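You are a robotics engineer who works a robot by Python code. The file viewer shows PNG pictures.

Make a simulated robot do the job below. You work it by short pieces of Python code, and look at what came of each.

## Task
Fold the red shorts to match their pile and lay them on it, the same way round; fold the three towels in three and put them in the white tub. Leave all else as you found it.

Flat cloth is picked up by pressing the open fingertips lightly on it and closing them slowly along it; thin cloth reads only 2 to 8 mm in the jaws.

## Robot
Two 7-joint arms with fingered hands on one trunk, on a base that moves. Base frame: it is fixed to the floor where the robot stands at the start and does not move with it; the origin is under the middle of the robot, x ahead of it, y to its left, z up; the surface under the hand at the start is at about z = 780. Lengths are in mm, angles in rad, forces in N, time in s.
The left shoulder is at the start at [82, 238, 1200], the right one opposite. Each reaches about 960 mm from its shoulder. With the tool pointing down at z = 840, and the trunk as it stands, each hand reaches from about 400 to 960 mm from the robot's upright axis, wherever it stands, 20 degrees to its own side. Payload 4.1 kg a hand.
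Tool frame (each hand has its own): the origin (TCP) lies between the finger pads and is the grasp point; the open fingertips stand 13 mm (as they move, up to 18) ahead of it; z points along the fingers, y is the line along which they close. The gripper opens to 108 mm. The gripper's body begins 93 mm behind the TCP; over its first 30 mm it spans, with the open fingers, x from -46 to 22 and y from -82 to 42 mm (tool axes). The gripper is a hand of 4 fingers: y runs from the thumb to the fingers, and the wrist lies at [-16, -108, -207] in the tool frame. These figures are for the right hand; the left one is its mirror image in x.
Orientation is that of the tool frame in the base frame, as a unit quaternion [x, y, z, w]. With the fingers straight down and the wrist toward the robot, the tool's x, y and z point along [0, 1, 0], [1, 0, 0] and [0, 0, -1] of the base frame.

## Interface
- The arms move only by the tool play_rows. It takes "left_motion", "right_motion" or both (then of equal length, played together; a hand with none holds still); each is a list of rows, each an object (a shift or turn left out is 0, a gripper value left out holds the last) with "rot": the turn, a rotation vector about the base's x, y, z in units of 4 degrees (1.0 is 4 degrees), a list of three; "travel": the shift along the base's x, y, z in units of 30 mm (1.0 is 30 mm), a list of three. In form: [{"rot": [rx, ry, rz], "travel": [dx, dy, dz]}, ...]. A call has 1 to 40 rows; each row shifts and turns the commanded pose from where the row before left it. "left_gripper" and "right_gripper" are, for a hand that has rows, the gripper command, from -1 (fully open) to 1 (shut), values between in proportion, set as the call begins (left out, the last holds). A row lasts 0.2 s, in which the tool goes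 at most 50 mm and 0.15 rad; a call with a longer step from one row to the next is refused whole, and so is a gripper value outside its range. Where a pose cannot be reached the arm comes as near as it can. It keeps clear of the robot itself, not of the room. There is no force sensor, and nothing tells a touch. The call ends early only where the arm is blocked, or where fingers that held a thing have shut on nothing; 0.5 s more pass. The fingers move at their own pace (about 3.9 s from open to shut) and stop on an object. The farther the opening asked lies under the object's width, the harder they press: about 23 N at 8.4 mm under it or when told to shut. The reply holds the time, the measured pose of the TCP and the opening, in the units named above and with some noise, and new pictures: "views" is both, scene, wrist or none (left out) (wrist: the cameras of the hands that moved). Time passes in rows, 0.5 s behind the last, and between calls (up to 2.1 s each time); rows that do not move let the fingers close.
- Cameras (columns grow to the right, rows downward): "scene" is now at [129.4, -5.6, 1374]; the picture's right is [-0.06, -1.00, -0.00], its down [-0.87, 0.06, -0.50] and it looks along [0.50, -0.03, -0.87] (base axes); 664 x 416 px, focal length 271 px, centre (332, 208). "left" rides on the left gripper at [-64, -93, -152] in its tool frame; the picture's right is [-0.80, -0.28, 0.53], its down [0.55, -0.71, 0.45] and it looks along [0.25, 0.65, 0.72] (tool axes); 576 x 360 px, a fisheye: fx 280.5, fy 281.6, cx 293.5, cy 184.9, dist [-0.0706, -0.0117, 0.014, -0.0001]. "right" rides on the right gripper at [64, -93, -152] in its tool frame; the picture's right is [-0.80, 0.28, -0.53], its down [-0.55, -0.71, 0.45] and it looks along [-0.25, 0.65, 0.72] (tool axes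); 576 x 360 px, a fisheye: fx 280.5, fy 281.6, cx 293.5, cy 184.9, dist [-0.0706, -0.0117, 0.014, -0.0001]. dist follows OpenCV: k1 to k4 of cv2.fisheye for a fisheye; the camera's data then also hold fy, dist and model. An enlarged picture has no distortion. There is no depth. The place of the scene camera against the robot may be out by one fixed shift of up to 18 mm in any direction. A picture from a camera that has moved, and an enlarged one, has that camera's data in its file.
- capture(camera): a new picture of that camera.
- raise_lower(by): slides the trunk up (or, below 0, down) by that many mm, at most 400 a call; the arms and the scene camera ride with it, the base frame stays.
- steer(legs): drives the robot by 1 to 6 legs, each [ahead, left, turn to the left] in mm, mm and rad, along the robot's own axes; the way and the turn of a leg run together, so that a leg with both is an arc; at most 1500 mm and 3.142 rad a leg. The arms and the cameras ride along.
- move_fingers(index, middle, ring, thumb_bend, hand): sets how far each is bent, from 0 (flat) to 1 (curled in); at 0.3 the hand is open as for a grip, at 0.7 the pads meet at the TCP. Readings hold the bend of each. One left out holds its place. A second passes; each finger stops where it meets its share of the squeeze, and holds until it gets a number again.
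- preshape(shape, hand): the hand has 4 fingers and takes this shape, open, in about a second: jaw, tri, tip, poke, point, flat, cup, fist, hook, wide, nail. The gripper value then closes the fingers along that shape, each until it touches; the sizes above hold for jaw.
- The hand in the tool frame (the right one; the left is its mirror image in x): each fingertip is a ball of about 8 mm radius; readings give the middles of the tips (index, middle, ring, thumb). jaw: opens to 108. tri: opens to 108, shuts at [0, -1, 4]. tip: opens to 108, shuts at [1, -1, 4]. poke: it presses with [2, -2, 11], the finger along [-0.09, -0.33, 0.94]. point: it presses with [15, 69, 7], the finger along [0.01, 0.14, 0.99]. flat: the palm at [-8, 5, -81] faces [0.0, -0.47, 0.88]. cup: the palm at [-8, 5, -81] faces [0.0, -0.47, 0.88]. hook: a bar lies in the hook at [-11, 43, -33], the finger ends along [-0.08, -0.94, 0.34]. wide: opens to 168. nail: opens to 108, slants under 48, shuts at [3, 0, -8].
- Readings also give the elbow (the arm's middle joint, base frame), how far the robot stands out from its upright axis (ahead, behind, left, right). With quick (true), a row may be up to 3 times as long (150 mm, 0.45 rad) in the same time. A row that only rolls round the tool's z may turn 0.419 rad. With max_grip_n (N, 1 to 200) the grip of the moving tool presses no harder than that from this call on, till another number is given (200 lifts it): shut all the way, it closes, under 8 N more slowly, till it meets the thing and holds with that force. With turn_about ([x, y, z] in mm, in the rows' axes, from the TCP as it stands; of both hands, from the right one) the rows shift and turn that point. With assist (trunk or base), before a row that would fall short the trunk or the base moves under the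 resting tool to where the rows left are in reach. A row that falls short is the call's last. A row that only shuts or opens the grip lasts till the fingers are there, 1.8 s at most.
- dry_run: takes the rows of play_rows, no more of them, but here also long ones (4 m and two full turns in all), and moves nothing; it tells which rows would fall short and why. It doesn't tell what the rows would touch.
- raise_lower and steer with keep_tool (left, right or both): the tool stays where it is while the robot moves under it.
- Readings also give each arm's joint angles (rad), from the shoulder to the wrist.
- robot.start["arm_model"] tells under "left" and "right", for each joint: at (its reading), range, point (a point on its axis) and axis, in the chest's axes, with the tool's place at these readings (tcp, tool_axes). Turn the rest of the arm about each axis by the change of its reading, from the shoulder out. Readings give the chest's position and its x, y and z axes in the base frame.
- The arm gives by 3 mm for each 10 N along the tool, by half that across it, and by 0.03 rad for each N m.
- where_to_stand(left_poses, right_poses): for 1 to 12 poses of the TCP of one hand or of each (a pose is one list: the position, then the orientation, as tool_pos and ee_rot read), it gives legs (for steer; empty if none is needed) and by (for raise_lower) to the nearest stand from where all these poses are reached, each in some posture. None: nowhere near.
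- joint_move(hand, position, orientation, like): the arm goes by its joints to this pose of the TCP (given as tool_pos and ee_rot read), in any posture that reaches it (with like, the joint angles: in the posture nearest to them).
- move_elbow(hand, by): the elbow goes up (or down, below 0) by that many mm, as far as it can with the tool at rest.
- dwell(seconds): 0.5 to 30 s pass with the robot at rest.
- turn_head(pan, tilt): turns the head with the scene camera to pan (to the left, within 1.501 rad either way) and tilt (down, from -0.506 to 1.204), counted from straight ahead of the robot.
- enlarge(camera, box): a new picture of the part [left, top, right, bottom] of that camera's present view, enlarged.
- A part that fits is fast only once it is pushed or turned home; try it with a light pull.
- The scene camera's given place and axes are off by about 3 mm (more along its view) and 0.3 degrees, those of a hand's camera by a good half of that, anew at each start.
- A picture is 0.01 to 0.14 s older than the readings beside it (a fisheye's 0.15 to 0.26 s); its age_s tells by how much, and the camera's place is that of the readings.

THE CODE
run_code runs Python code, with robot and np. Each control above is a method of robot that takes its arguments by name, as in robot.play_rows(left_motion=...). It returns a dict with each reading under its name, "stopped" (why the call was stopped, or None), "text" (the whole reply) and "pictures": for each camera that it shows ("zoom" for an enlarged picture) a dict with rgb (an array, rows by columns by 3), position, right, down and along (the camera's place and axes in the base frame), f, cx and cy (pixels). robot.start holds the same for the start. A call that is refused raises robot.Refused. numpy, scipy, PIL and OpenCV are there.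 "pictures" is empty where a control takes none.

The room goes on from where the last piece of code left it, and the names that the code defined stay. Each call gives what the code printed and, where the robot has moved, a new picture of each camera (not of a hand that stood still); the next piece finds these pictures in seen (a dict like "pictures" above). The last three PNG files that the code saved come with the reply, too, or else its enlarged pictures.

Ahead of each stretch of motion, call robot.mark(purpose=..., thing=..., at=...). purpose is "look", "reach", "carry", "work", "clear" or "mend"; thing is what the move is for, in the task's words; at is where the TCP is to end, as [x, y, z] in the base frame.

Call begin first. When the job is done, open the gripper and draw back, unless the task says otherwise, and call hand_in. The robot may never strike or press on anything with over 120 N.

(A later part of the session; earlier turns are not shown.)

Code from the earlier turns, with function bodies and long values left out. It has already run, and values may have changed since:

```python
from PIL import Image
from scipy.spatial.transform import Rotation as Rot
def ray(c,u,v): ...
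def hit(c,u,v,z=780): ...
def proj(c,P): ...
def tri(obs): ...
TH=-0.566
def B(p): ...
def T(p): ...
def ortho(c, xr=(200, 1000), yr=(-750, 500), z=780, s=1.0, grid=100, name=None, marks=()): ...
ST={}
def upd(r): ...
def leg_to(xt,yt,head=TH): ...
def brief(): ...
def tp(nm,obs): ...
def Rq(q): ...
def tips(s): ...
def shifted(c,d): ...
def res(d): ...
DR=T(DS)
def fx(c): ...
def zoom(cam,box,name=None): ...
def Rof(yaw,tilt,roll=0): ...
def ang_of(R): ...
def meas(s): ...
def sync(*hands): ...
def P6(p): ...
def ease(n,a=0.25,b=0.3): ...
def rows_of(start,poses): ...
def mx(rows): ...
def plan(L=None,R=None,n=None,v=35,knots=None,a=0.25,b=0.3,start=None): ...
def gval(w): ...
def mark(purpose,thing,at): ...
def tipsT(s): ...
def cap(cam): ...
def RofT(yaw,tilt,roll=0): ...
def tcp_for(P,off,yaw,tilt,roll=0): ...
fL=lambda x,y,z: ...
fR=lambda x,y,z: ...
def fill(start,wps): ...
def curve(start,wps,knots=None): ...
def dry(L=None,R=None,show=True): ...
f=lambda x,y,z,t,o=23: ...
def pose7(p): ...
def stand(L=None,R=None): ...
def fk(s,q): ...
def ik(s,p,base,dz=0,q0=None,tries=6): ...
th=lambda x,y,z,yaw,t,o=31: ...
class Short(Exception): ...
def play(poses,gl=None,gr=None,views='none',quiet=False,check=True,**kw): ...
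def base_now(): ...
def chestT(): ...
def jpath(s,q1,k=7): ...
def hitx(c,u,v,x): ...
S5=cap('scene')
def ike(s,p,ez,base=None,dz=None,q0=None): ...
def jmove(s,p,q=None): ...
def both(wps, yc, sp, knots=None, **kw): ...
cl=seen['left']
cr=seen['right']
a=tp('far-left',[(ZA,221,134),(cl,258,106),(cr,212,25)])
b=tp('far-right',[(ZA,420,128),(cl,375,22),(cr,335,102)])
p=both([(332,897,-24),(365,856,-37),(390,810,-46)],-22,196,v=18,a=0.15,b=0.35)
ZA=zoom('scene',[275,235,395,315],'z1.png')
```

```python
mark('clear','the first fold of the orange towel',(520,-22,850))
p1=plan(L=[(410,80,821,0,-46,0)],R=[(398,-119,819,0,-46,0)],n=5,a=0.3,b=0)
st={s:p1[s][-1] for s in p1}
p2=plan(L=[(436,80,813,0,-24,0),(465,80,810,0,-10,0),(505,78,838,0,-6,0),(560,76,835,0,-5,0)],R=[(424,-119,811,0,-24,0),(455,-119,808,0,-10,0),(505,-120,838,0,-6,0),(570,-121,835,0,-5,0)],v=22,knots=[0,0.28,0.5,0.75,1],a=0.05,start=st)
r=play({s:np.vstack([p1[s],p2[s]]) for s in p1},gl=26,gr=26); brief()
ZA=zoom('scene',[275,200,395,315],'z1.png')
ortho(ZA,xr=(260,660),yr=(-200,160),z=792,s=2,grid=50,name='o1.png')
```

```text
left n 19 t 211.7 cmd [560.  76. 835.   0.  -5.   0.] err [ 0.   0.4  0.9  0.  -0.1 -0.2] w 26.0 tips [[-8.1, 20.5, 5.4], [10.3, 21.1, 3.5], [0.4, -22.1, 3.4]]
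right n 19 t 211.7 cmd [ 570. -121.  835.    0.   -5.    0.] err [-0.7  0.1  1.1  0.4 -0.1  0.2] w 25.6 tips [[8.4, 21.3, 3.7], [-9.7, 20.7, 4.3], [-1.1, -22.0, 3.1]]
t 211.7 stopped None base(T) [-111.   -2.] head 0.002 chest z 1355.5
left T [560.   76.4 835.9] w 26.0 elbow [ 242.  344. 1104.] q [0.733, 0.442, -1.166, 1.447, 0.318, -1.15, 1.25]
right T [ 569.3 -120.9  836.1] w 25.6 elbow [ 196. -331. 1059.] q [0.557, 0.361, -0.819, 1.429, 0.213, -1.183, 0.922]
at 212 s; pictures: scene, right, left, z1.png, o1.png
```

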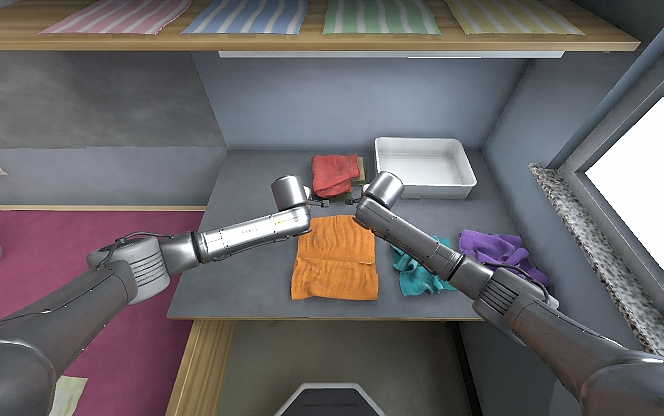

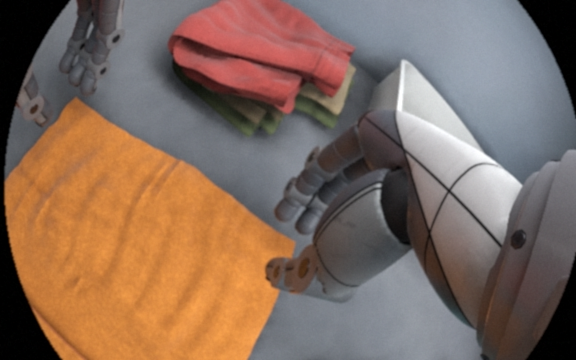

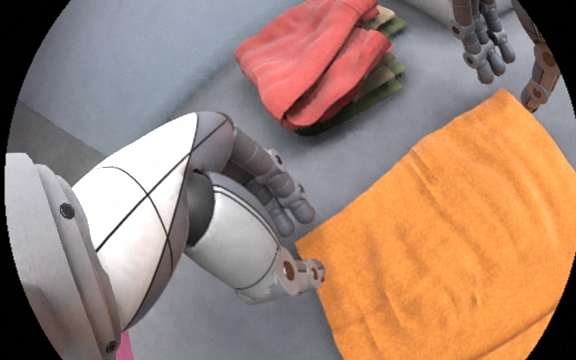

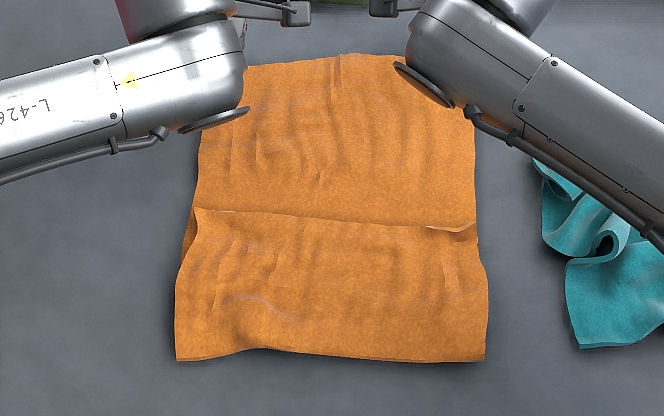

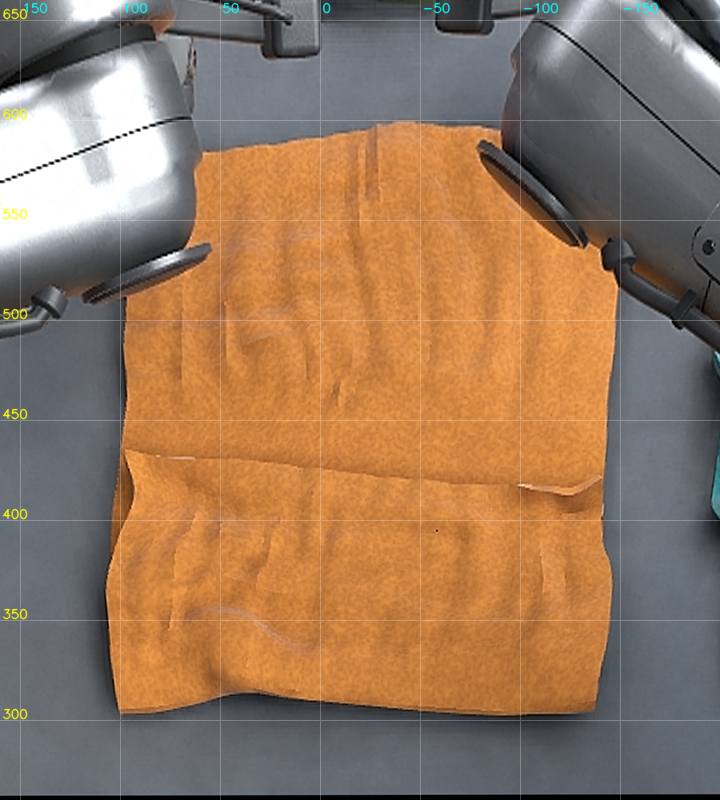

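```python
cl=seen['left']; cr=seen['right']
a=tp('far-left',[(cl,295,243),(cr,76,97)])
b=tp('far-right',[(cl,504,88),(cr,295,241)])
a=ortho(cl,xr=(510,660),yr=(0,150),z=788,s=4,grid=20,marks=tipsT('left'))
b=ortho(cr,xr=(510,660),yr=(-200,-50),z=788,s=4,grid=20,marks=tipsT('right'))
Image.fromarray(np.hstack([a,b])).save('o1.png')
```

```text
far-left [580.   95.3 799. ] [1.5 1.5]
far-right [ 584.2 -138.2  805.4] [2.9 2.9]
at 212 s; pictures: o1.png
```

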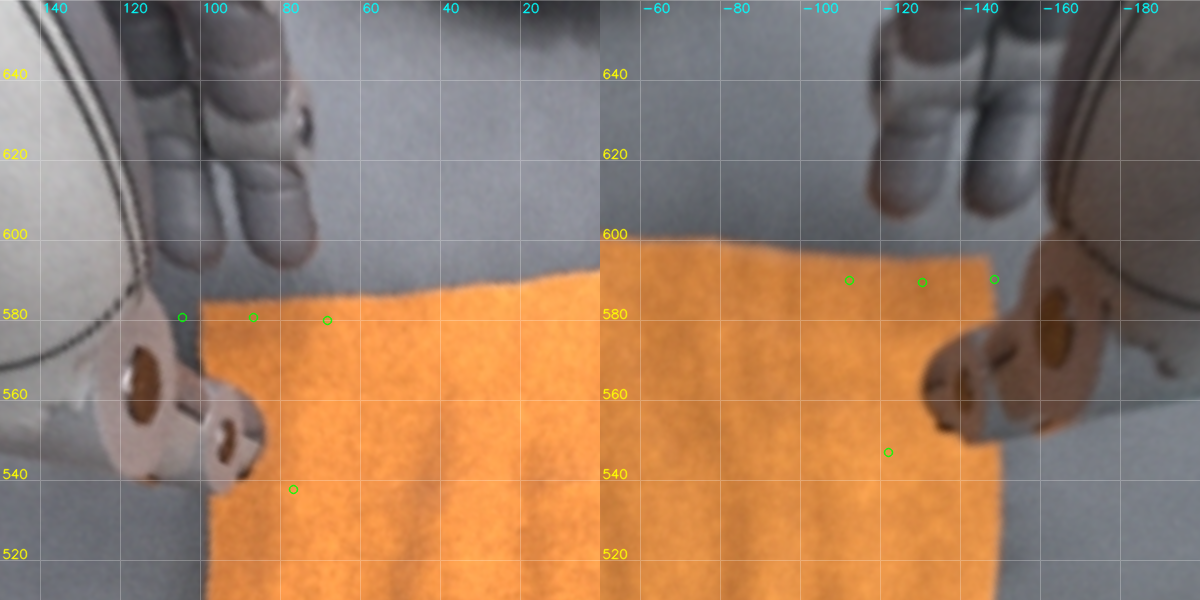

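```python
mark('reach','the far corners of the orange towel',(573,-22,792))
GL=np.r_[571,76,792,0,-3,0]; GR=np.r_[578,-121,792,0,-3,0]
r=play(plan(L=[GL+[0,0,16,0,0,0],GL],R=[GR+[0,0,16,0,0,0],GR],n=6,a=0.2,b=0.6),gl=31,gr=31)
mark('work','fold the last third of the orange towel',(345,-22,820))
r=play(plan(L=[GL+[0,0,0.5,0,0,0]],R=[GR+[0,0,0.5,0,0,0]],n=7),gl=0,gr=0)
a=zoom('left',[240,170,380,320]); b=zoom('right',[210,170,350,320])
Image.fromarray(np.hstack([a['rgb'],b['rgb']])).save('z1.png')
r=play(plan(L=[(535,77,845,0,3,0),(470,78,893,0,14,0)],R=[(540,-120,845,0,3,0),(473,-119,895,0,14,0)],v=20,b=0.1))
a=zoom('left',[240,150,440,350]); b=zoom('right',[150,150,350,350])
Image.fromarray(np.hstack([a['rgb'],b['rgb']])).save('z2.png')
```

```text
left n 6 t 213.4 cmd [571.  76. 792.   0.  -3.   0.] err [-0.   0.2  2.3  0.1  0.2 -0.1] w 30.8 tips [[-8.4, 21.4, 3.4], [10.3, 22.5, 4.3], [0.5, -24.6, 3.1]]
right n 6 t 213.4 cmd [ 578. -121.  792.    0.   -3.    0.] err [-0.6 -0.1  2.6  0.5  0.   0.1] w 30.4 tips [[9.0, 23.1, 4.0], [-9.7, 23.4, 4.6], [-1.6, -24.3, 2.3]]
left n 7 t 216.7 cmd [571.   76.  792.5   0.   -3.    0. ] err [-0.6 -0.2  2.4  0.1 -0.  -0.3] w 0.0 tips [[-7.9, 3.1, 5.1], [9.7, 6.2, 4.6], [-0.3, -13.3, 4.2]]
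right n 7 t 216.7 cmd [ 578.  -121.   792.5    0.    -3.     0. ] err [-1.2  0.1  2.   0.5 -0.2  0.1] w 0.0 tips [[9.1, 1.0, 4.2], [-9.3, 3.1, 4.4], [-0.4, -15.2, 3.5]]
left n 10 t 219.3 cmd [470.  78. 893.   0.  14.   0.] err [-0.2  1.   1.   0.3 -0.  -0.4] w 0.0 tips [[-9.2, 3.3, 5.7], [10.4, 6.0, 5.1], [-0.3, -11.2, 4.3]]
right n 10 t 219.3 cmd [ 473. -119.  895.    0.   14.    0.] err [-0.3  0.   0.3  0.2 -0.   0.1] w 0.0 tips [[9.1, 2.0, 3.9], [-7.4, 3.9, 6.4], [0.2, -13.7, 3.8]]
at 219 s; pictures: scene, right, left, z1.png, z2.png
```

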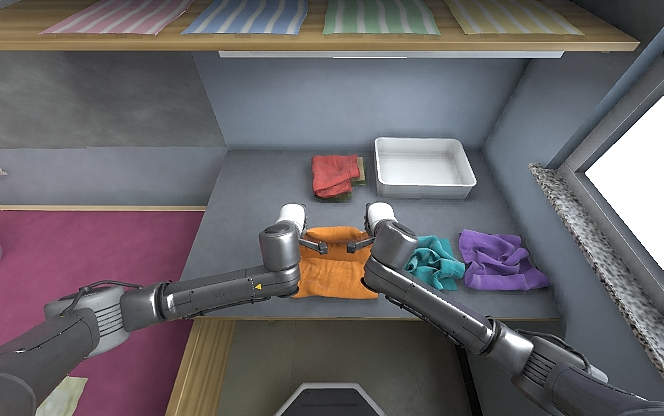

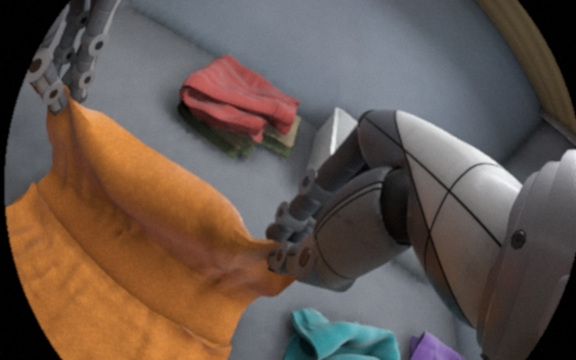

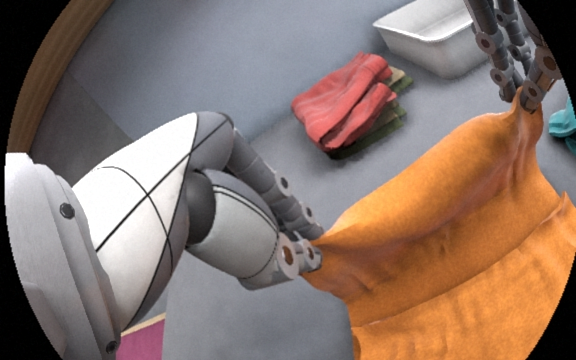

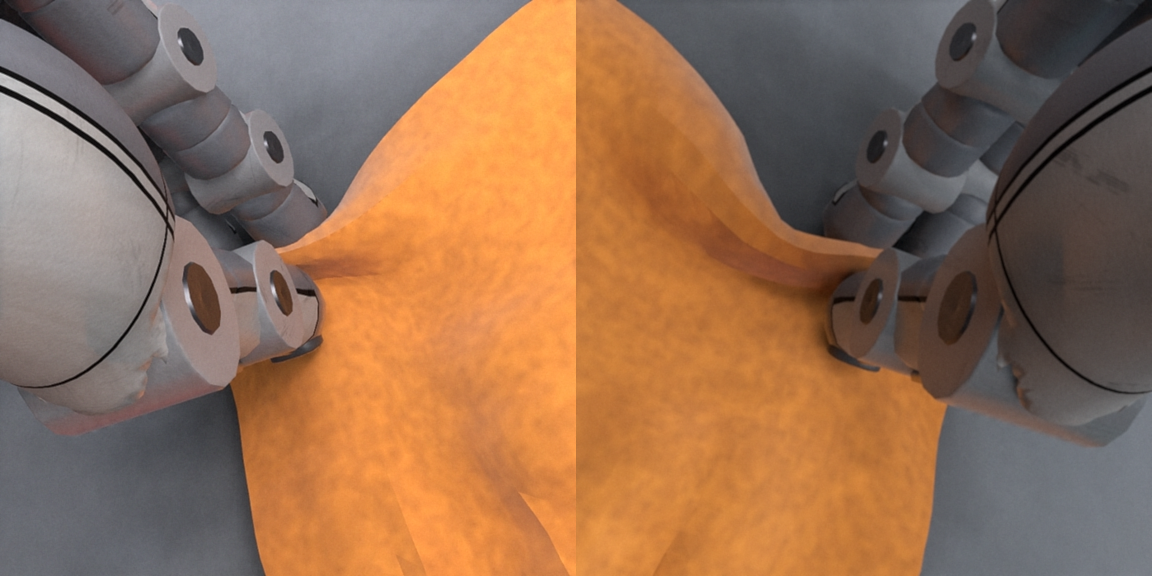

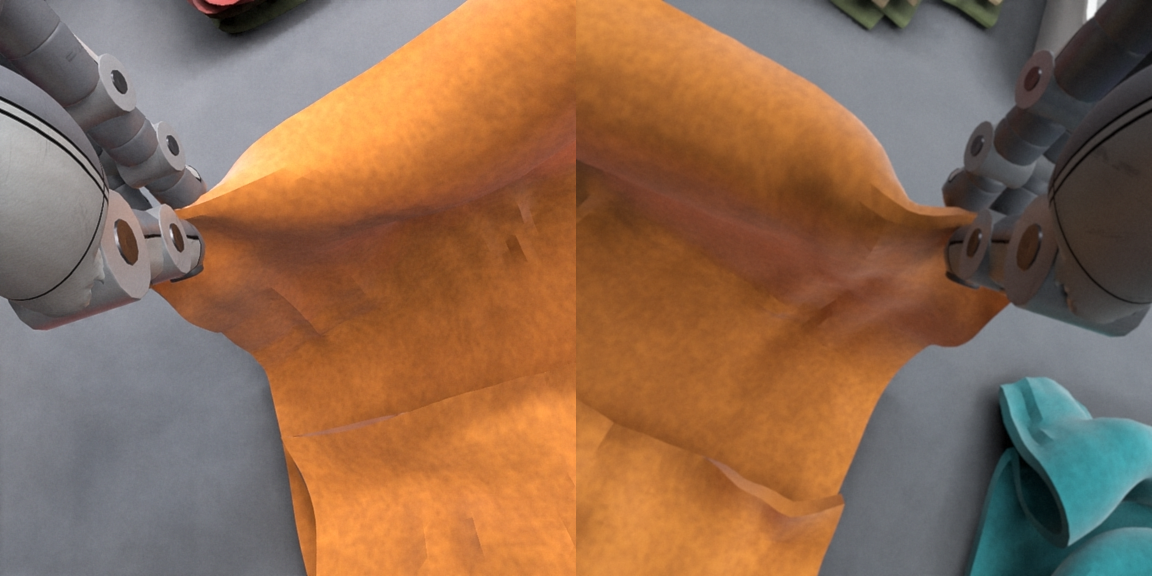

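```python
p=both([(430,903,22),(378,868,34),(334,821,43)],-21,200,v=18,a=0.1,b=0.35)
r=play(p); brief()
ZA=zoom('scene',[275,225,395,315],'z1.png')
a=zoom('left',[240,130,460,350]); b=zoom('right',[130,130,350,350])
Image.fromarray(np.hstack([a['rgb'],b['rgb']])).save('z2.png')
```

```text
left n 13 t 222.5 cmd [334.  79. 821.   0.  43.   0.] err [-0.7  0.2  0.7  0.5 -0.1 -0.2] w 0.0 tips [[-9.2, 3.3, 5.7], [8.5, 6.6, 5.1], [-1.4, -11.2, 4.0]]
right n 13 t 222.5 cmd [ 334. -121.  821.    0.   43.    0.] err [-0.7 -0.3  0.8  0.2 -0.2  0.1] w 0.0 tips [[9.1, 2.0, 3.9], [-12.7, 3.0, 5.0], [-0.7, -13.3, 3.8]]
t 222.5 stopped None base(T) [-111.   -2.] head 0.002 chest z 1355.0
left T [333.3  79.2 821.7] w 0.0 elbow [  49.  400. 1017.] q [0.213, 0.52, -1.475, 1.599, -1.197, -1.361, 2.014]
right T [ 333.3 -121.3  821.8] w 0.0 elbow [ -72. -394. 1005.] q [-0.133, 0.483, -0.981, 1.623, -1.501, -0.927, 1.969]
at 223 s; pictures: scene, right, left, z1.png, z2.png
```

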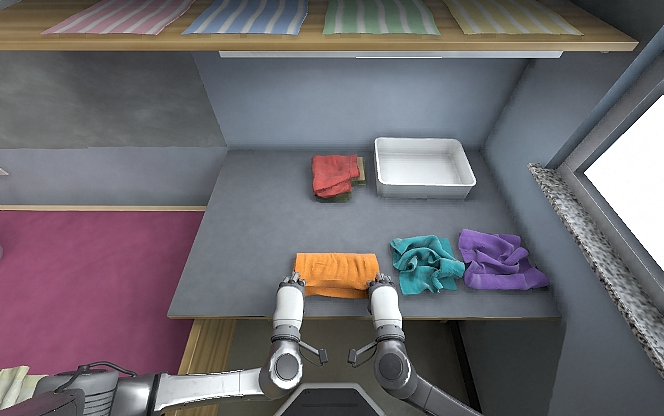

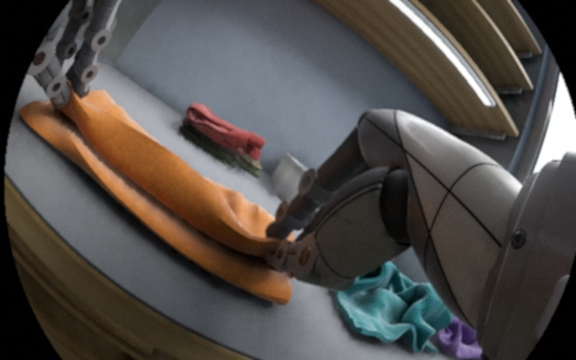

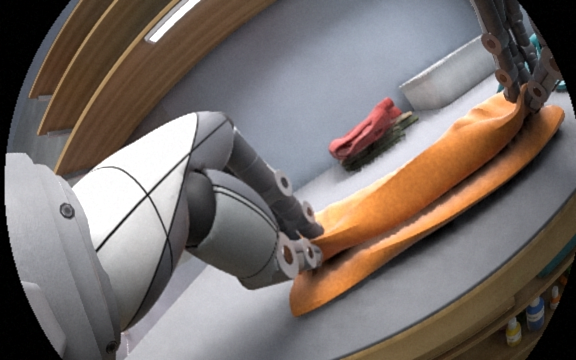

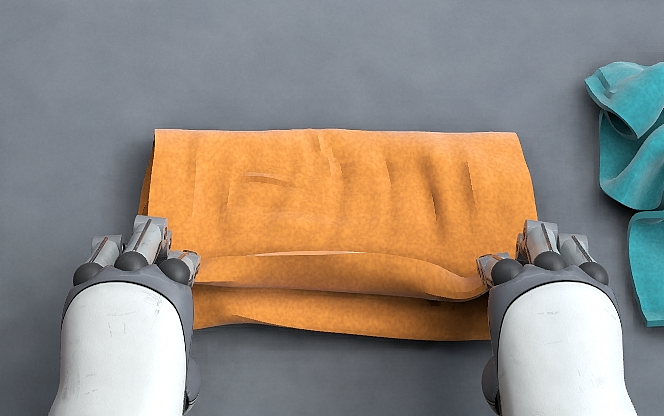

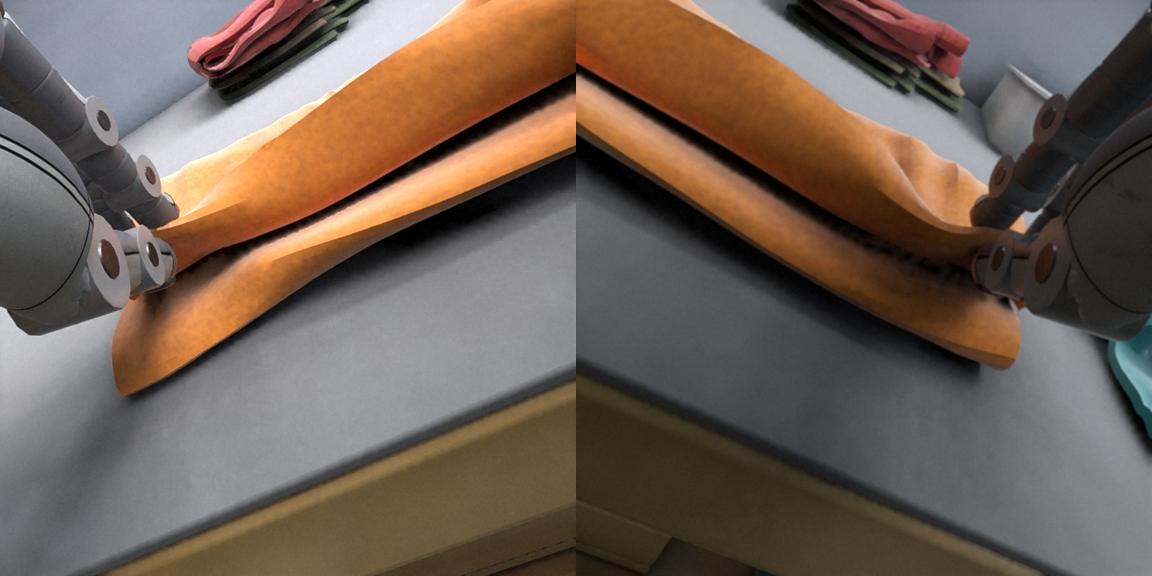

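```python
mark('clear','the folded orange towel',(295,-21,845))
p1=both([(328,829,38)],-21,200,n=5,a=0.3,b=0)
st={s:p1[s][-1] for s in p1}
p2=both([(305,820,22),(282,818,14),(280,830,16),(292,842,20)],-21,200,v=14,knots=[0,0.38,0.7,0.85,1],a=0.05,start=st)
r=play({s:np.vstack([p1[s],p2[s]]) for s in p1},gl=26,gr=26); brief()
ZA=zoom('scene',[275,225,395,315],'z1.png')
a=zoom('left',[240,130,460,350]); b=zoom('right',[130,130,350,350])
Image.fromarray(np.hstack([a['rgb'],b['rgb']])).save('z2.png')
ortho(ZA,xr=(260,500),yr=(-200,160),z=798,s=2.5,grid=20,name='o1.png')
```

```text
left n 12 t 225.6 cmd [292.  79. 842.   0.  20.   0.] err [-0.2  0.5  1.   0.2 -0.1 -0.4] w 27.2 tips [[-8.9, 21.2, 4.1], [9.6, 21.0, 4.4], [0.7, -21.2, 3.1]]
right n 12 t 225.6 cmd [ 292. -121.  842.    0.   20.    0.] err [-1.  -0.1  0.8  0.1 -0.2 -0. ] w 29.2 tips [[9.1, 21.1, 3.8], [-9.8, 21.2, 4.5], [-1.7, -22.2, 2.7]]
t 225.6 stopped None base(T) [-111.   -2.] head 0.002 chest z 1355.1
left T [291.8  79.5 843. ] w 27.2 elbow [  38.  420. 1024.] q [0.18, 0.576, -1.422, 1.976, -0.754, -1.396, 1.637]
right T [ 291.  -121.1  842.8] w 29.2 elbow [ -96. -394. 1008.] q [-0.192, 0.487, -0.99, 1.997, -0.846, -1.045, 1.311]
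at 226 s; pictures: scene, right, left, z1.png, z2.png, o1.png
```

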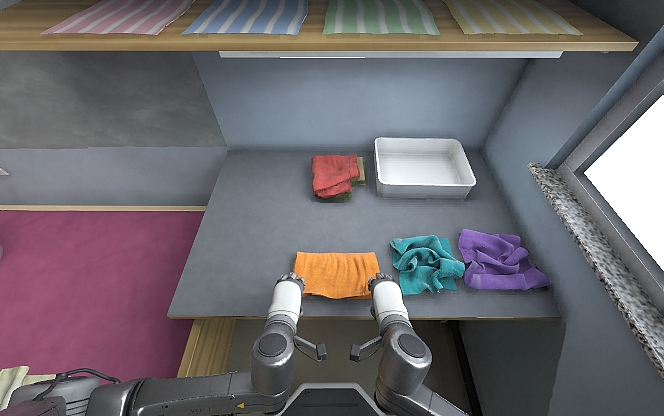

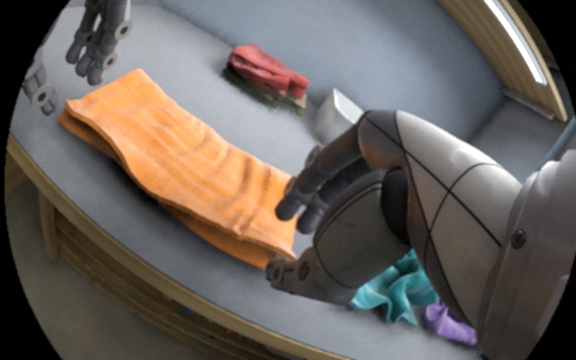

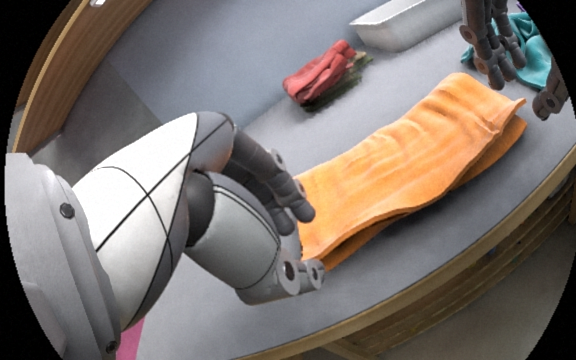

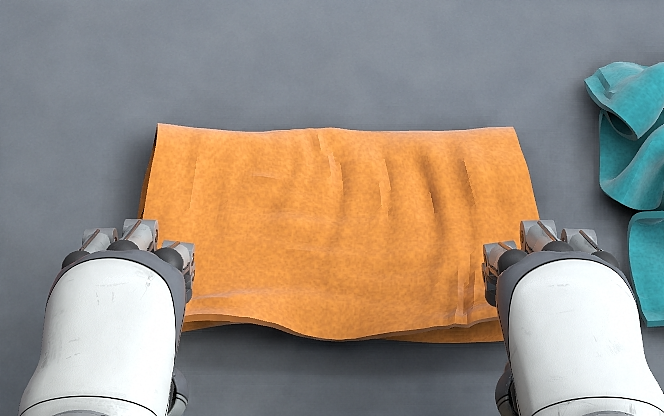

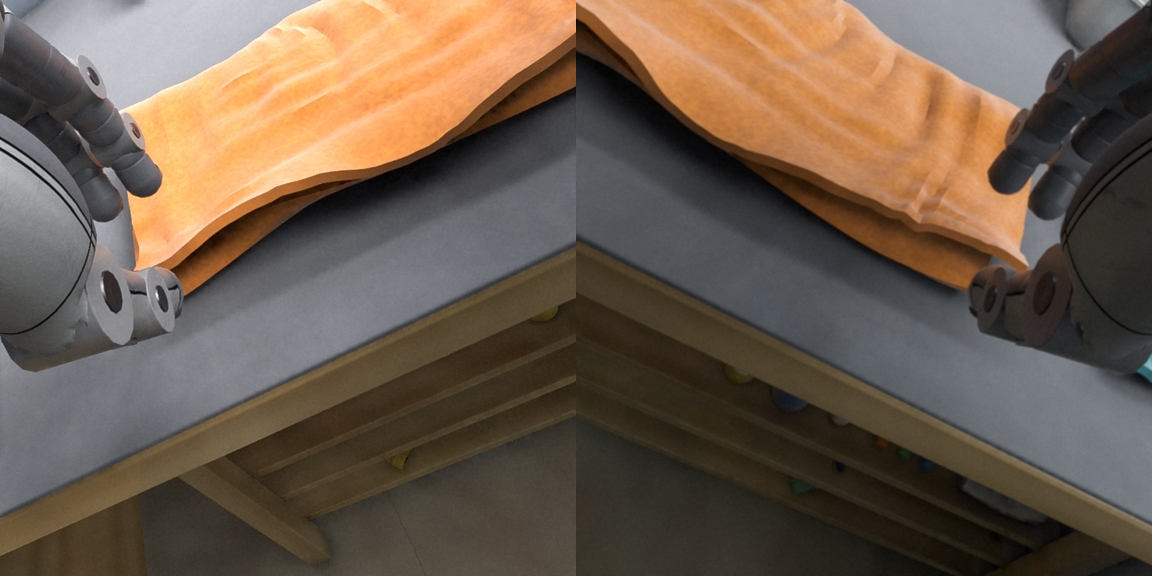

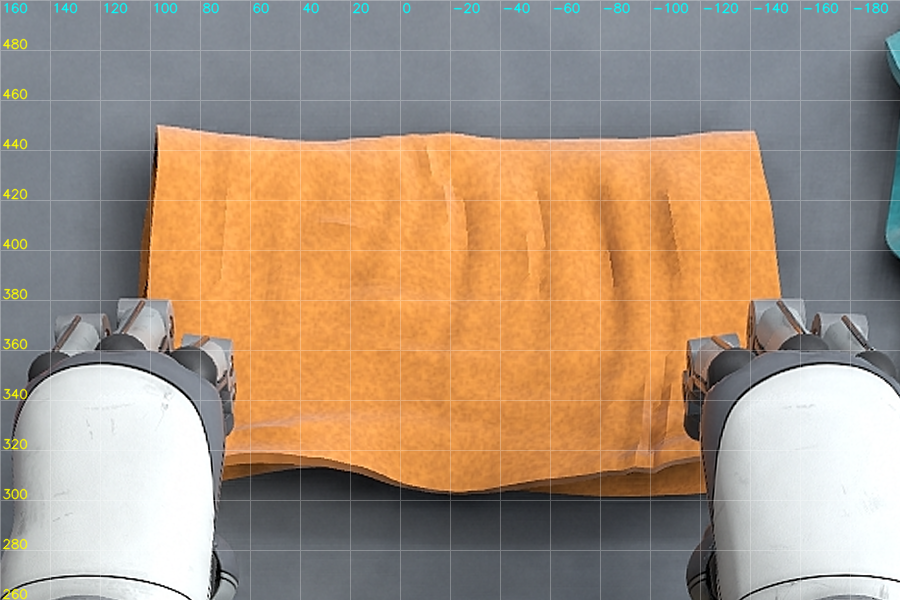

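```python
Zt7=zoom('scene',[365,128,485,208],'z1.png')
a=ortho(Zt7,xr=(640,960),yr=(-560,-130),z=864,s=1.5,grid=50)
b=ortho(Zt7,xr=(640,960),yr=(-560,-130),z=785,s=1.5,grid=50)
Image.fromarray(np.hstack([a,b])).save('o1.png')
a=ortho(S5,xr=(640,960),yr=(-560,-130),z=864,s=1.5,grid=50)
b=ortho(S5,xr=(640,960),yr=(-560,-130),z=785,s=1.5,grid=50)
Image.fromarray(np.hstack([a,b])).save('o2.png')
```

```text
at 226 s; pictures: z1.png, o1.png, o2.png
```

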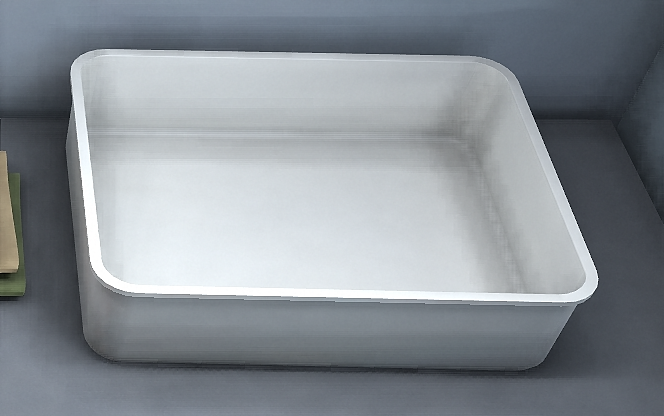

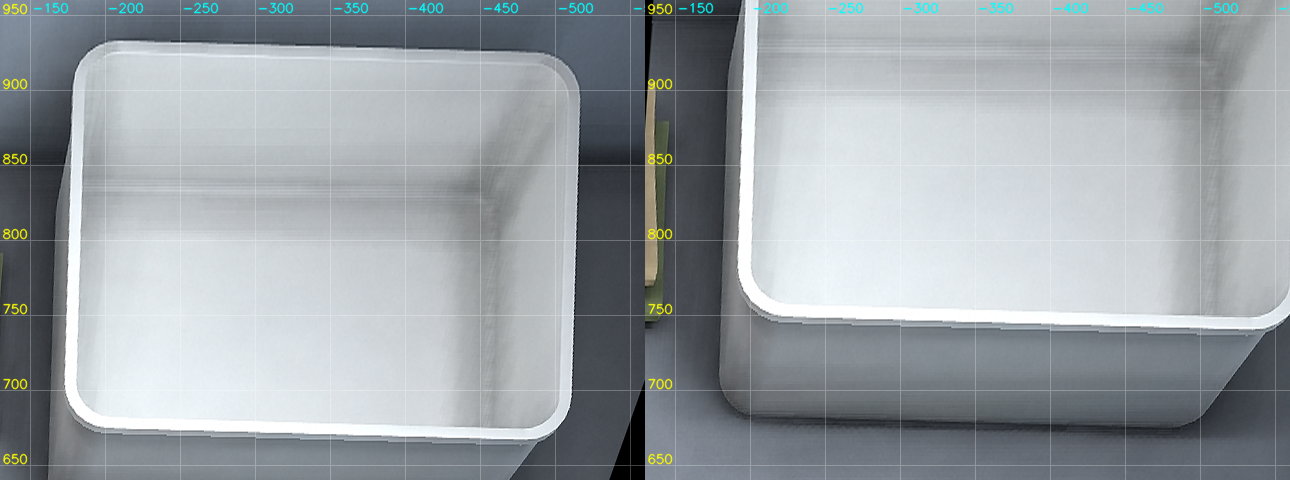

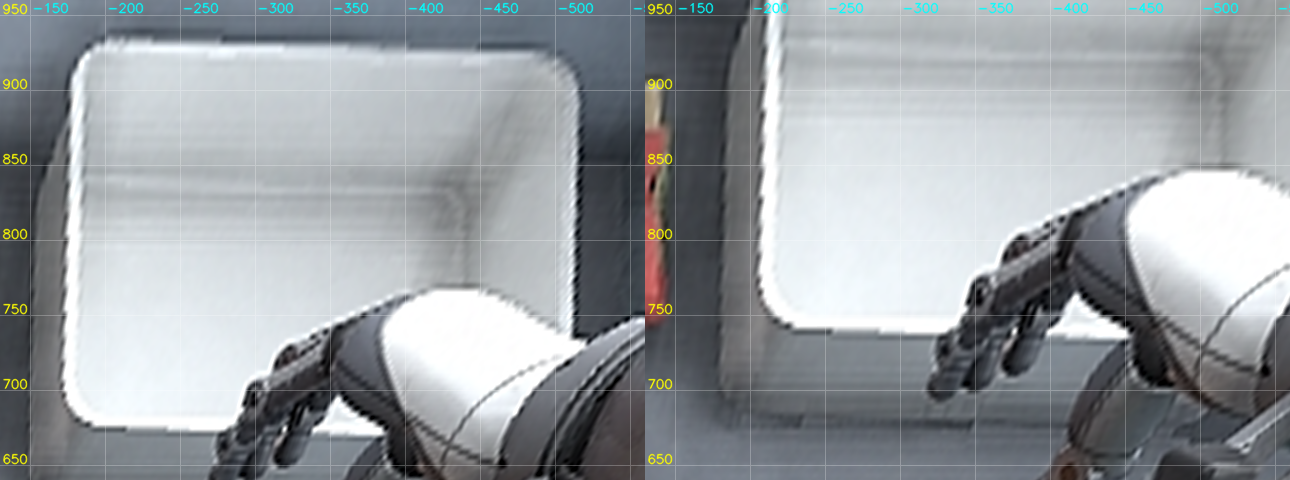

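```python
mark('reach','the folded orange towel',(325,-22,800))
def grab_bundle(xl,yl,xr,yr,t=28,yawl=0,yawr=0):
    # x: outer boundary of the near fold at each grip
    a0=th(xl-13,yl,791,yawl,t,28); b0=th(xr-13,yr,791,yawr,t,28)
    a1=th(xl-3,yl,790,yawl,t,28); b1=th(xr-3,yr,790,yawr,t,28)
    a2=th(xl+20,yl,790,yawl,t,15); b2=th(xr+20,yr,790,yawr,t,15)
    up=np.r_[-3,0,16,0,0,0]
    play(plan(L=[a0+up,a0,a1],R=[b0+up,b0,b1],v=12,b=0.3),gl=40,gr=40)
    p=plan(L=[a2],R=[b2],n=5,a=0.1,b=0.1)
    p={'left':np.vstack([p['left']]+[a2]*3),'right':np.vstack([p['right']]+[b2]*3)}
    play(p,gl=0,gr=0)
grab_bundle(307,72,302,-116)
a=zoom('left',[240,170,400,330]); b=zoom('right',[190,170,350,330])
Image.fromarray(np.hstack([a['rgb'],b['rgb']])).save('z1.png')
mark('carry','the folded orange towel to the white tub',(798,-345,808))
r=play(both([(352,835,27),(385,875,26)],-22,188,v=16,b=0.1))
a=zoom('left',[240,150,450,360]); b=zoom('right',[140,150,350,360])
Image.fromarray(np.hstack([a['rgb'],b['rgb']])).save('z2.png')
```

```text
left n 9 t 227.8 cmd [327.3  72.  805.8   0.   28.    0. ] err [-0.6  0.4  0.9  0.2 -0.  -0.1] w 38.4 tips [[-8.8, 27.4, 4.9], [9.8, 27.0, 4.3], [2.1, -27.5, 2.9]]
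right n 9 t 227.8 cmd [ 322.3 -116.   805.8    0.    28.     0. ] err [-0.5 -0.5  0.7  0.2  0.  -0.3] w 40.8 tips [[8.8, 27.7, 4.5], [-10.3, 28.1, 4.1], [-1.9, -28.1, 3.1]]
left n 8 t 229.8 cmd [338.8  72.  799.7   0.   28.    0. ] err [-0.6  0.4  2.3  0.3  0.1 -0.2] w 0.0 tips [[-9.3, 3.1, 4.8], [9.4, 5.3, 6.9], [0.4, -16.4, 4.2]]
right n 8 t 229.8 cmd [ 333.8 -116.   799.7    0.    28.     0. ] err [-1.4  0.2  2.4  0.1  0.1 -0.1] w 0.0 tips [[9.6, 5.7, 4.9], [-9.1, 7.5, 6.3], [0.1, -16.8, 4.2]]
left n 7 t 231.8 cmd [385.  72. 875.   0.  26.   0.] err [-0.3  0.4  1.1  0.3  0.1 -0.3] w 0.0 tips [[-9.4, 2.1, 4.7], [9.3, 6.9, 5.7], [-1.4, -12.3, 3.1]]
right n 7 t 231.8 cmd [ 385. -116.  875.    0.   26.    0.] err [-0.9 -0.6  0.7  0.2 -0.  -0.1] w 0.0 tips [[9.9, 3.7, 5.3], [-9.6, 7.3, 5.9], [-0.5, -13.1, 3.7]]
at 232 s; pictures: scene, right, left, z1.png, z2.png
```

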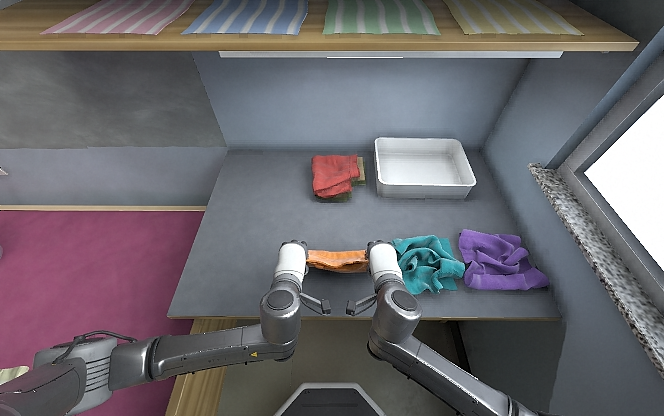

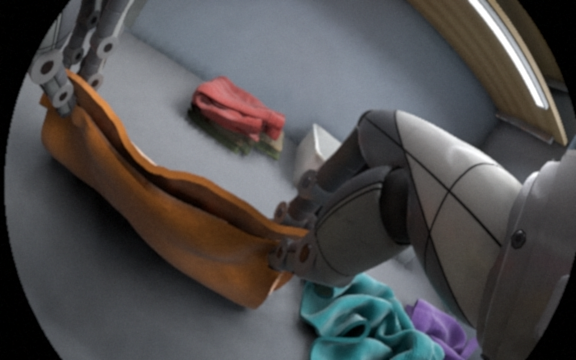

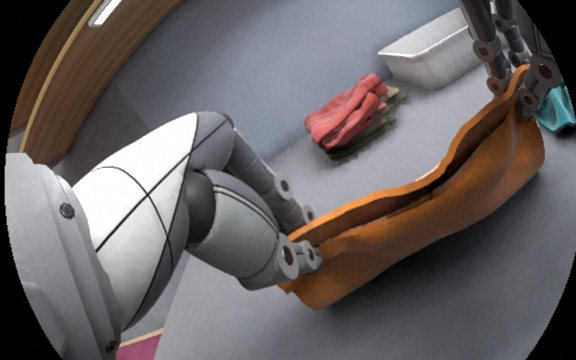

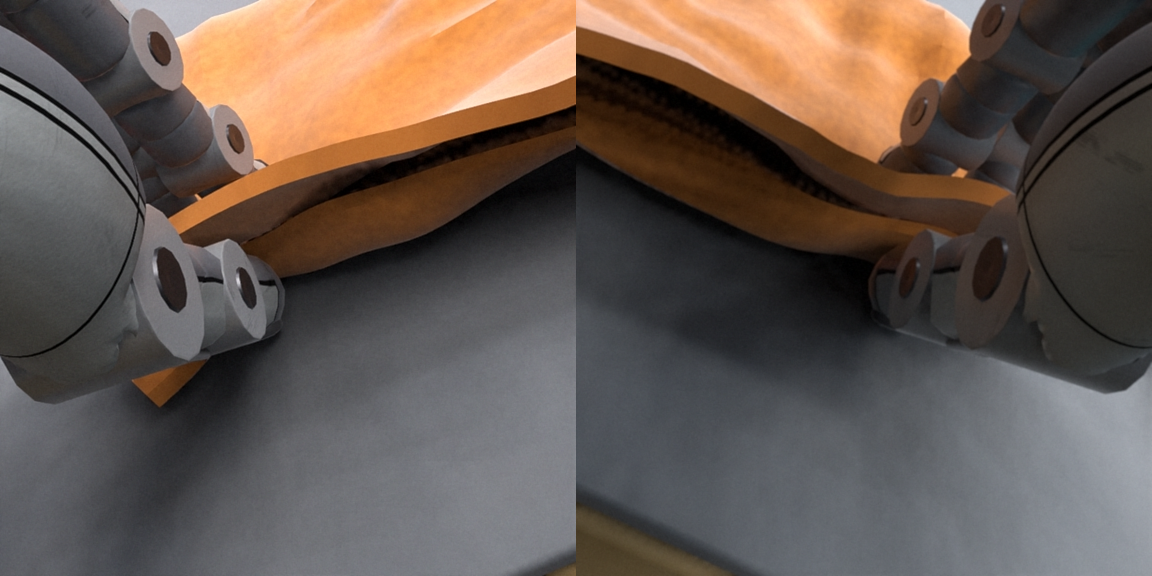

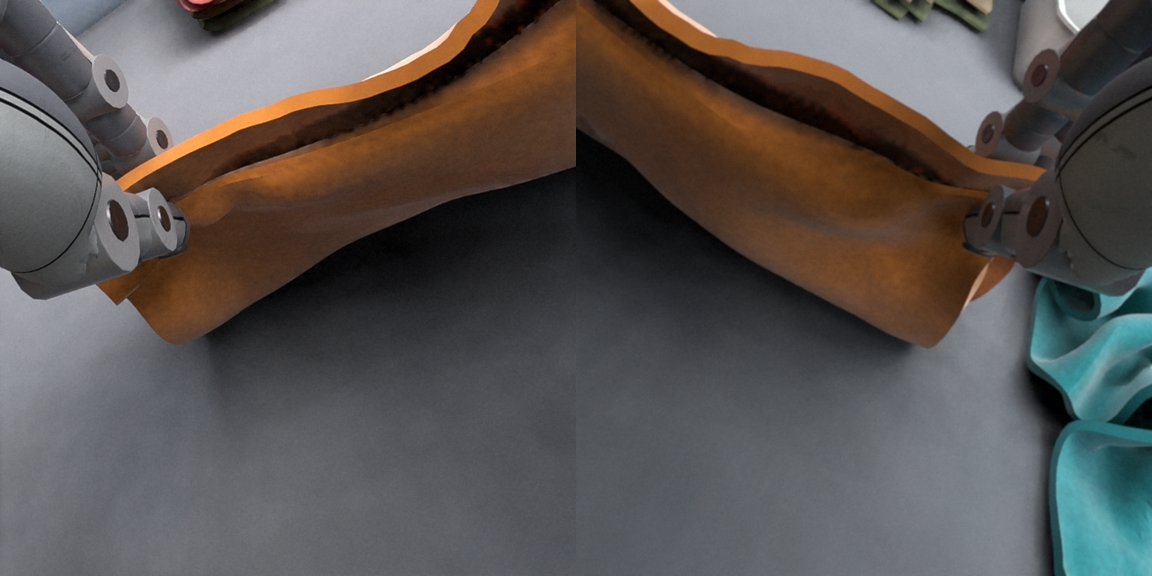

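```python
p=both([(425,960,25,190,-35),(520,1005,25,190,-120),(655,1005,25,190,-236)],-22,190,v=36,a=0.1,b=0.35)
r=play(p); brief(); print(ST['stands out'])
S7=cap('scene')
for p in [(528,167),(560,167),(600,250),(640,250),(575,160),(600,180)]:
    print(p,[T(hit(S7,*p,z)).round()[:2].tolist() for z in (968,)])
print([T(hit(S7,*p,782)).round()[:2].tolist() for p in [(482,150),(560,318)]])
```

```text
left n 16 t 236.6 cmd [ 655. -141. 1005.    0.   25.    0.] err [ 0.3 -0.3  0.5  0.3  0.2 -0.1] w 0.0 tips [[-9.4, 2.1, 4.7], [9.3, 6.9, 5.7], [-1.4, -12.3, 3.1]]
right n 16 t 236.6 cmd [ 655. -331. 1005.    0.   25.    0.] err [-0.5 -0.4  0.5  0.2 -0.1  0.1] w 0.0 tips [[9.9, 3.7, 5.3], [-12.1, 7.2, 5.3], [-0.5, -13.1, 3.7]]
t 236.6 stopped None base(T) [-110.   -2.] head 0.002 chest z 1354.8
left T [ 655.3 -141.3 1005.5] w 0.0 elbow [ 285.  161. 1142.] q [0.977, 0.005, -1.141, 1.084, -0.199, -1.178, 1.47]
right T [ 654.5 -331.4 1005.5] w 0.0 elbow [ 154. -475. 1113.] q [0.459, 0.759, -0.59, 1.637, 0.091, -0.777, 0.93]
[800.0, 290.0, 310.0, 560.0]
(528, 167) [[650.0, -611.0]]
(560, 167) [[650.0, -708.0]]
(600, 250) [[363.0, -656.0]]
(640, 250) [[363.0, -752.0]]
(575, 160) [[682.0, -771.0]]
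(600, 180) [[595.0, -797.0]]
[[952.0, -654.0], [259.0, -629.0]]
at 237 s; pictures: scene, right, left
```

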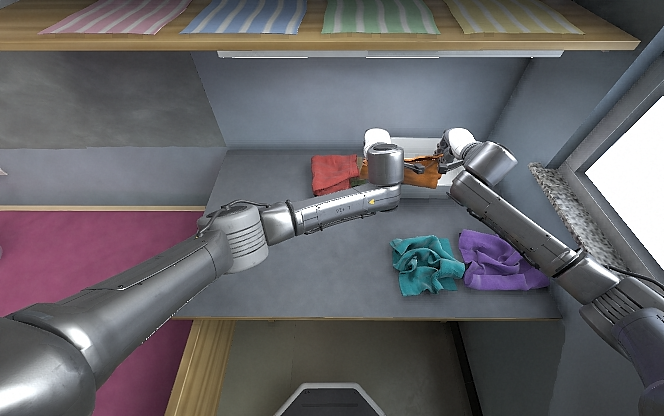

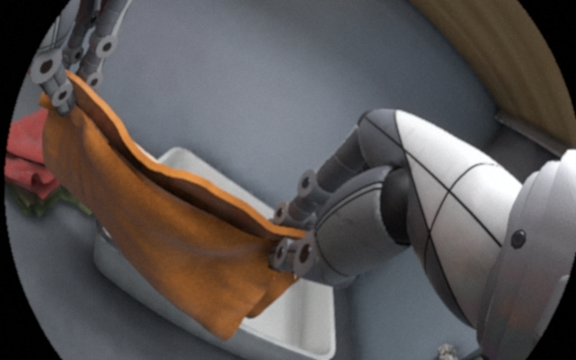

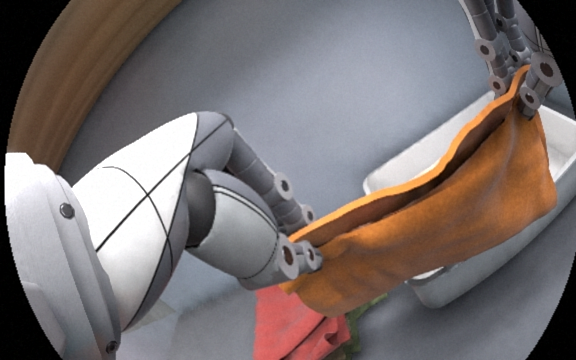

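```python
def Rz(a): return Rot.from_euler('z',a).as_matrix()
def fx(c): return shifted(c,Rz(ST['robot x, y, heading'][2])@DR)
def ikb(s,p,base,head,dz,q0=None,ez=None):
    # base in table frame, head in degrees against the table
    p=P6(p).copy(); Rr=Rz(np.radians(head)); rel=Rr.T@(p[:3]-np.array([base[0],base[1],0])); pp=np.r_[rel,p[3]-head,p[4],p[5]]
    if ez is None:
        e,q=ik(s,pp,(0,0),dz,q0=q0 if q0 is not None else ST[s+'_joint angles'],tries=1)
    else: e,q,_,_=ike(s,pp,ez,(0,0),dz,q0)
    x,R,pts=fk(s,q); f=lambda v: Rr@(v+np.array([4,2,1196+dz]))+np.array([base[0],base[1],0])
    return e,q,f(pts[3]),f(pts[5])
for base,head in (((95,-25),-12),((110,-25),-12),((110,-40),-8)):
    print(base,head)
    for x,z,t in ((880,1000,25),(888,915,28),(798,808,20)):
        for s,y in (('left',-250),('right',-440)):
            e,q,el,w=ikb(s,(x,y,z,-5,t,0),base,head,160); print('  ',s,x,z,int(e),'q4',round(q[3],2),'elbow',el.round())
```

```text
(95, -25) -12
   left 880 1000 0 q4 0.97 elbow [ 530.   75. 1153.]
   right 880 1000 0 q4 1.24 elbow [ 357. -480. 1133.]
   left 888 915 0 q4 0.62 elbow [ 507.   43. 1142.]
   right 888 915 0 q4 0.92 elbow [ 361. -423. 1095.]
   left 798 808 0 q4 0.61 elbow [ 462.   43. 1095.]
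   right 798 808 0 q4 1.0 elbow [ 299. -430. 1055.]
(110, -25) -12
   left 880 1000 0 q4 1.04 elbow [ 542.   81. 1145.]
   right 880 1000 0 q4 1.31 elbow [ 359. -489. 1127.]
   left 888 915 0 q4 0.72 elbow [ 526.   58. 1138.]
   right 888 915 0 q4 1.01 elbow [ 360. -433. 1087.]
   left 798 808 0 q4 0.69 elbow [ 473.   54. 1086.]
   right 798 808 0 q4 1.07 elbow [ 298. -437. 1050.]
(110, -40) -8
   left 880 1000 0 q4 0.99 elbow [ 529.   74. 1150.]
   right 880 1000 0 q4 1.39 elbow [ 362. -507. 1121.]
   left 888 915 0 q4 0.65 elbow [ 510.   46. 1140.]
   right 888 915 0 q4 1.11 elbow [ 359. -452. 1078.]
   left 798 808 0 q4 0.64 elbow [ 463.   45. 1092.]
   right 798 808 0 q4 1.15 elbow [ 297. -454. 1043.]
at 237 s; pictures: none, as the robot has not moved
```

```python
r=upd(robot.steer(legs=[leg_to(108,-20,TH-np.radians(11))])); sync(); brief()
ZA=zoom('scene',[340,130,480,240],'z1.png')
```

```text
t 239.4 stopped None base(T) [114. -15.] head -0.191 chest z 1354.8
left T [ 832.3 -303.9 1005.7] w 0.0 elbow [ 527.   65. 1142.] q [0.976, 0.005, -1.141, 1.086, -0.199, -1.18, 1.47]
right T [ 794.9 -490.  1005.7] w 0.0 elbow [ 275. -534. 1113.] q [0.459, 0.759, -0.59, 1.639, 0.091, -0.777, 0.93]
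at 240 s; pictures: scene, right, left, z1.png
```

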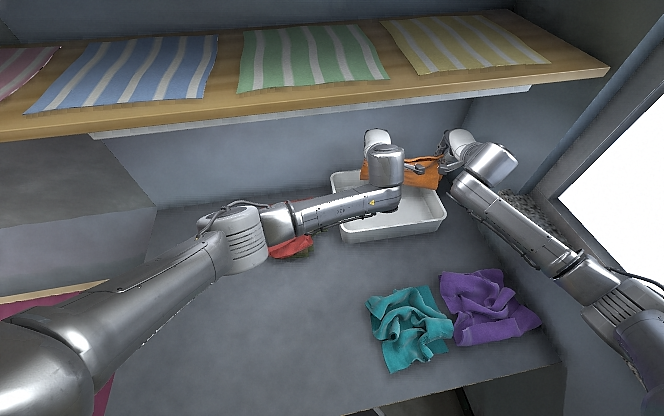

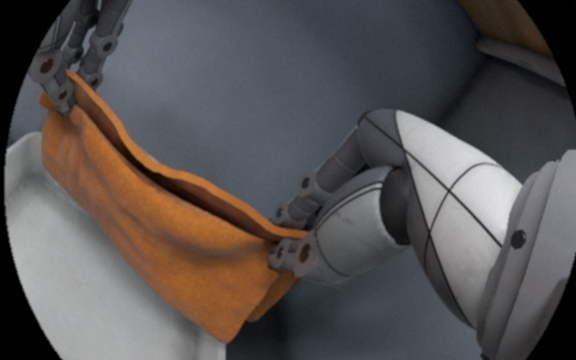

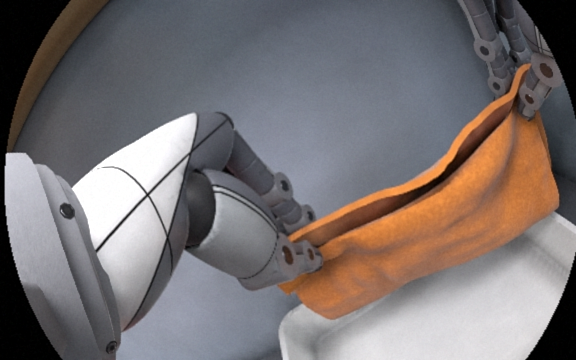

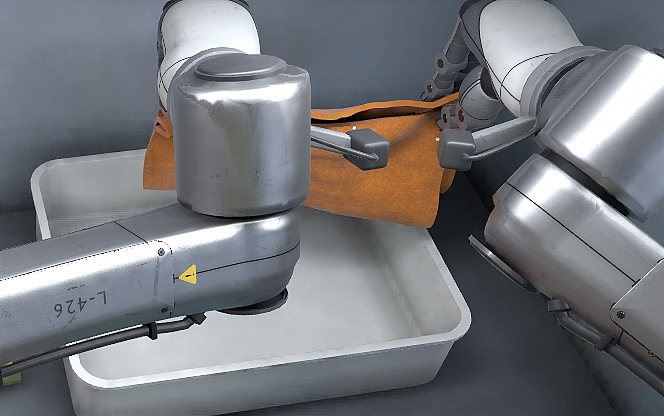

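```python
cl=seen['left']; cr=seen['right']
a=tp('bottom-left',[(ZA,144,188),(cl,330,318),(cr,45,165)])
b=tp('bottom-right',[(ZA,432,226),(cl,556,207),(cr,228,342)])
for p in [(40,175),(72,365),(250,383),(455,325),(435,255),(100,157)]: print(p,T(hit(ZA,*p,864)).round())
ortho(ZA,xr=(640,960),yr=(-560,-130),z=864,s=1.5,grid=50,name='o1.png')
```

```text
bottom-left [ 847.3 -268.8  902.2] [2.2 1.1 1.3]
bottom-right [ 767.  -504.9  886. ] [0.5 2.2 1.7]
(40, 175) [ 914. -190.  864.]
(72, 365) [ 701. -175.  864.]
(250, 383) [ 657. -309.  864.]
(455, 325) [ 679. -492.  864.]
(435, 255) [ 753. -508.  864.]
(100, 157) [ 927. -251.  864.]
at 240 s; pictures: o1.png
```

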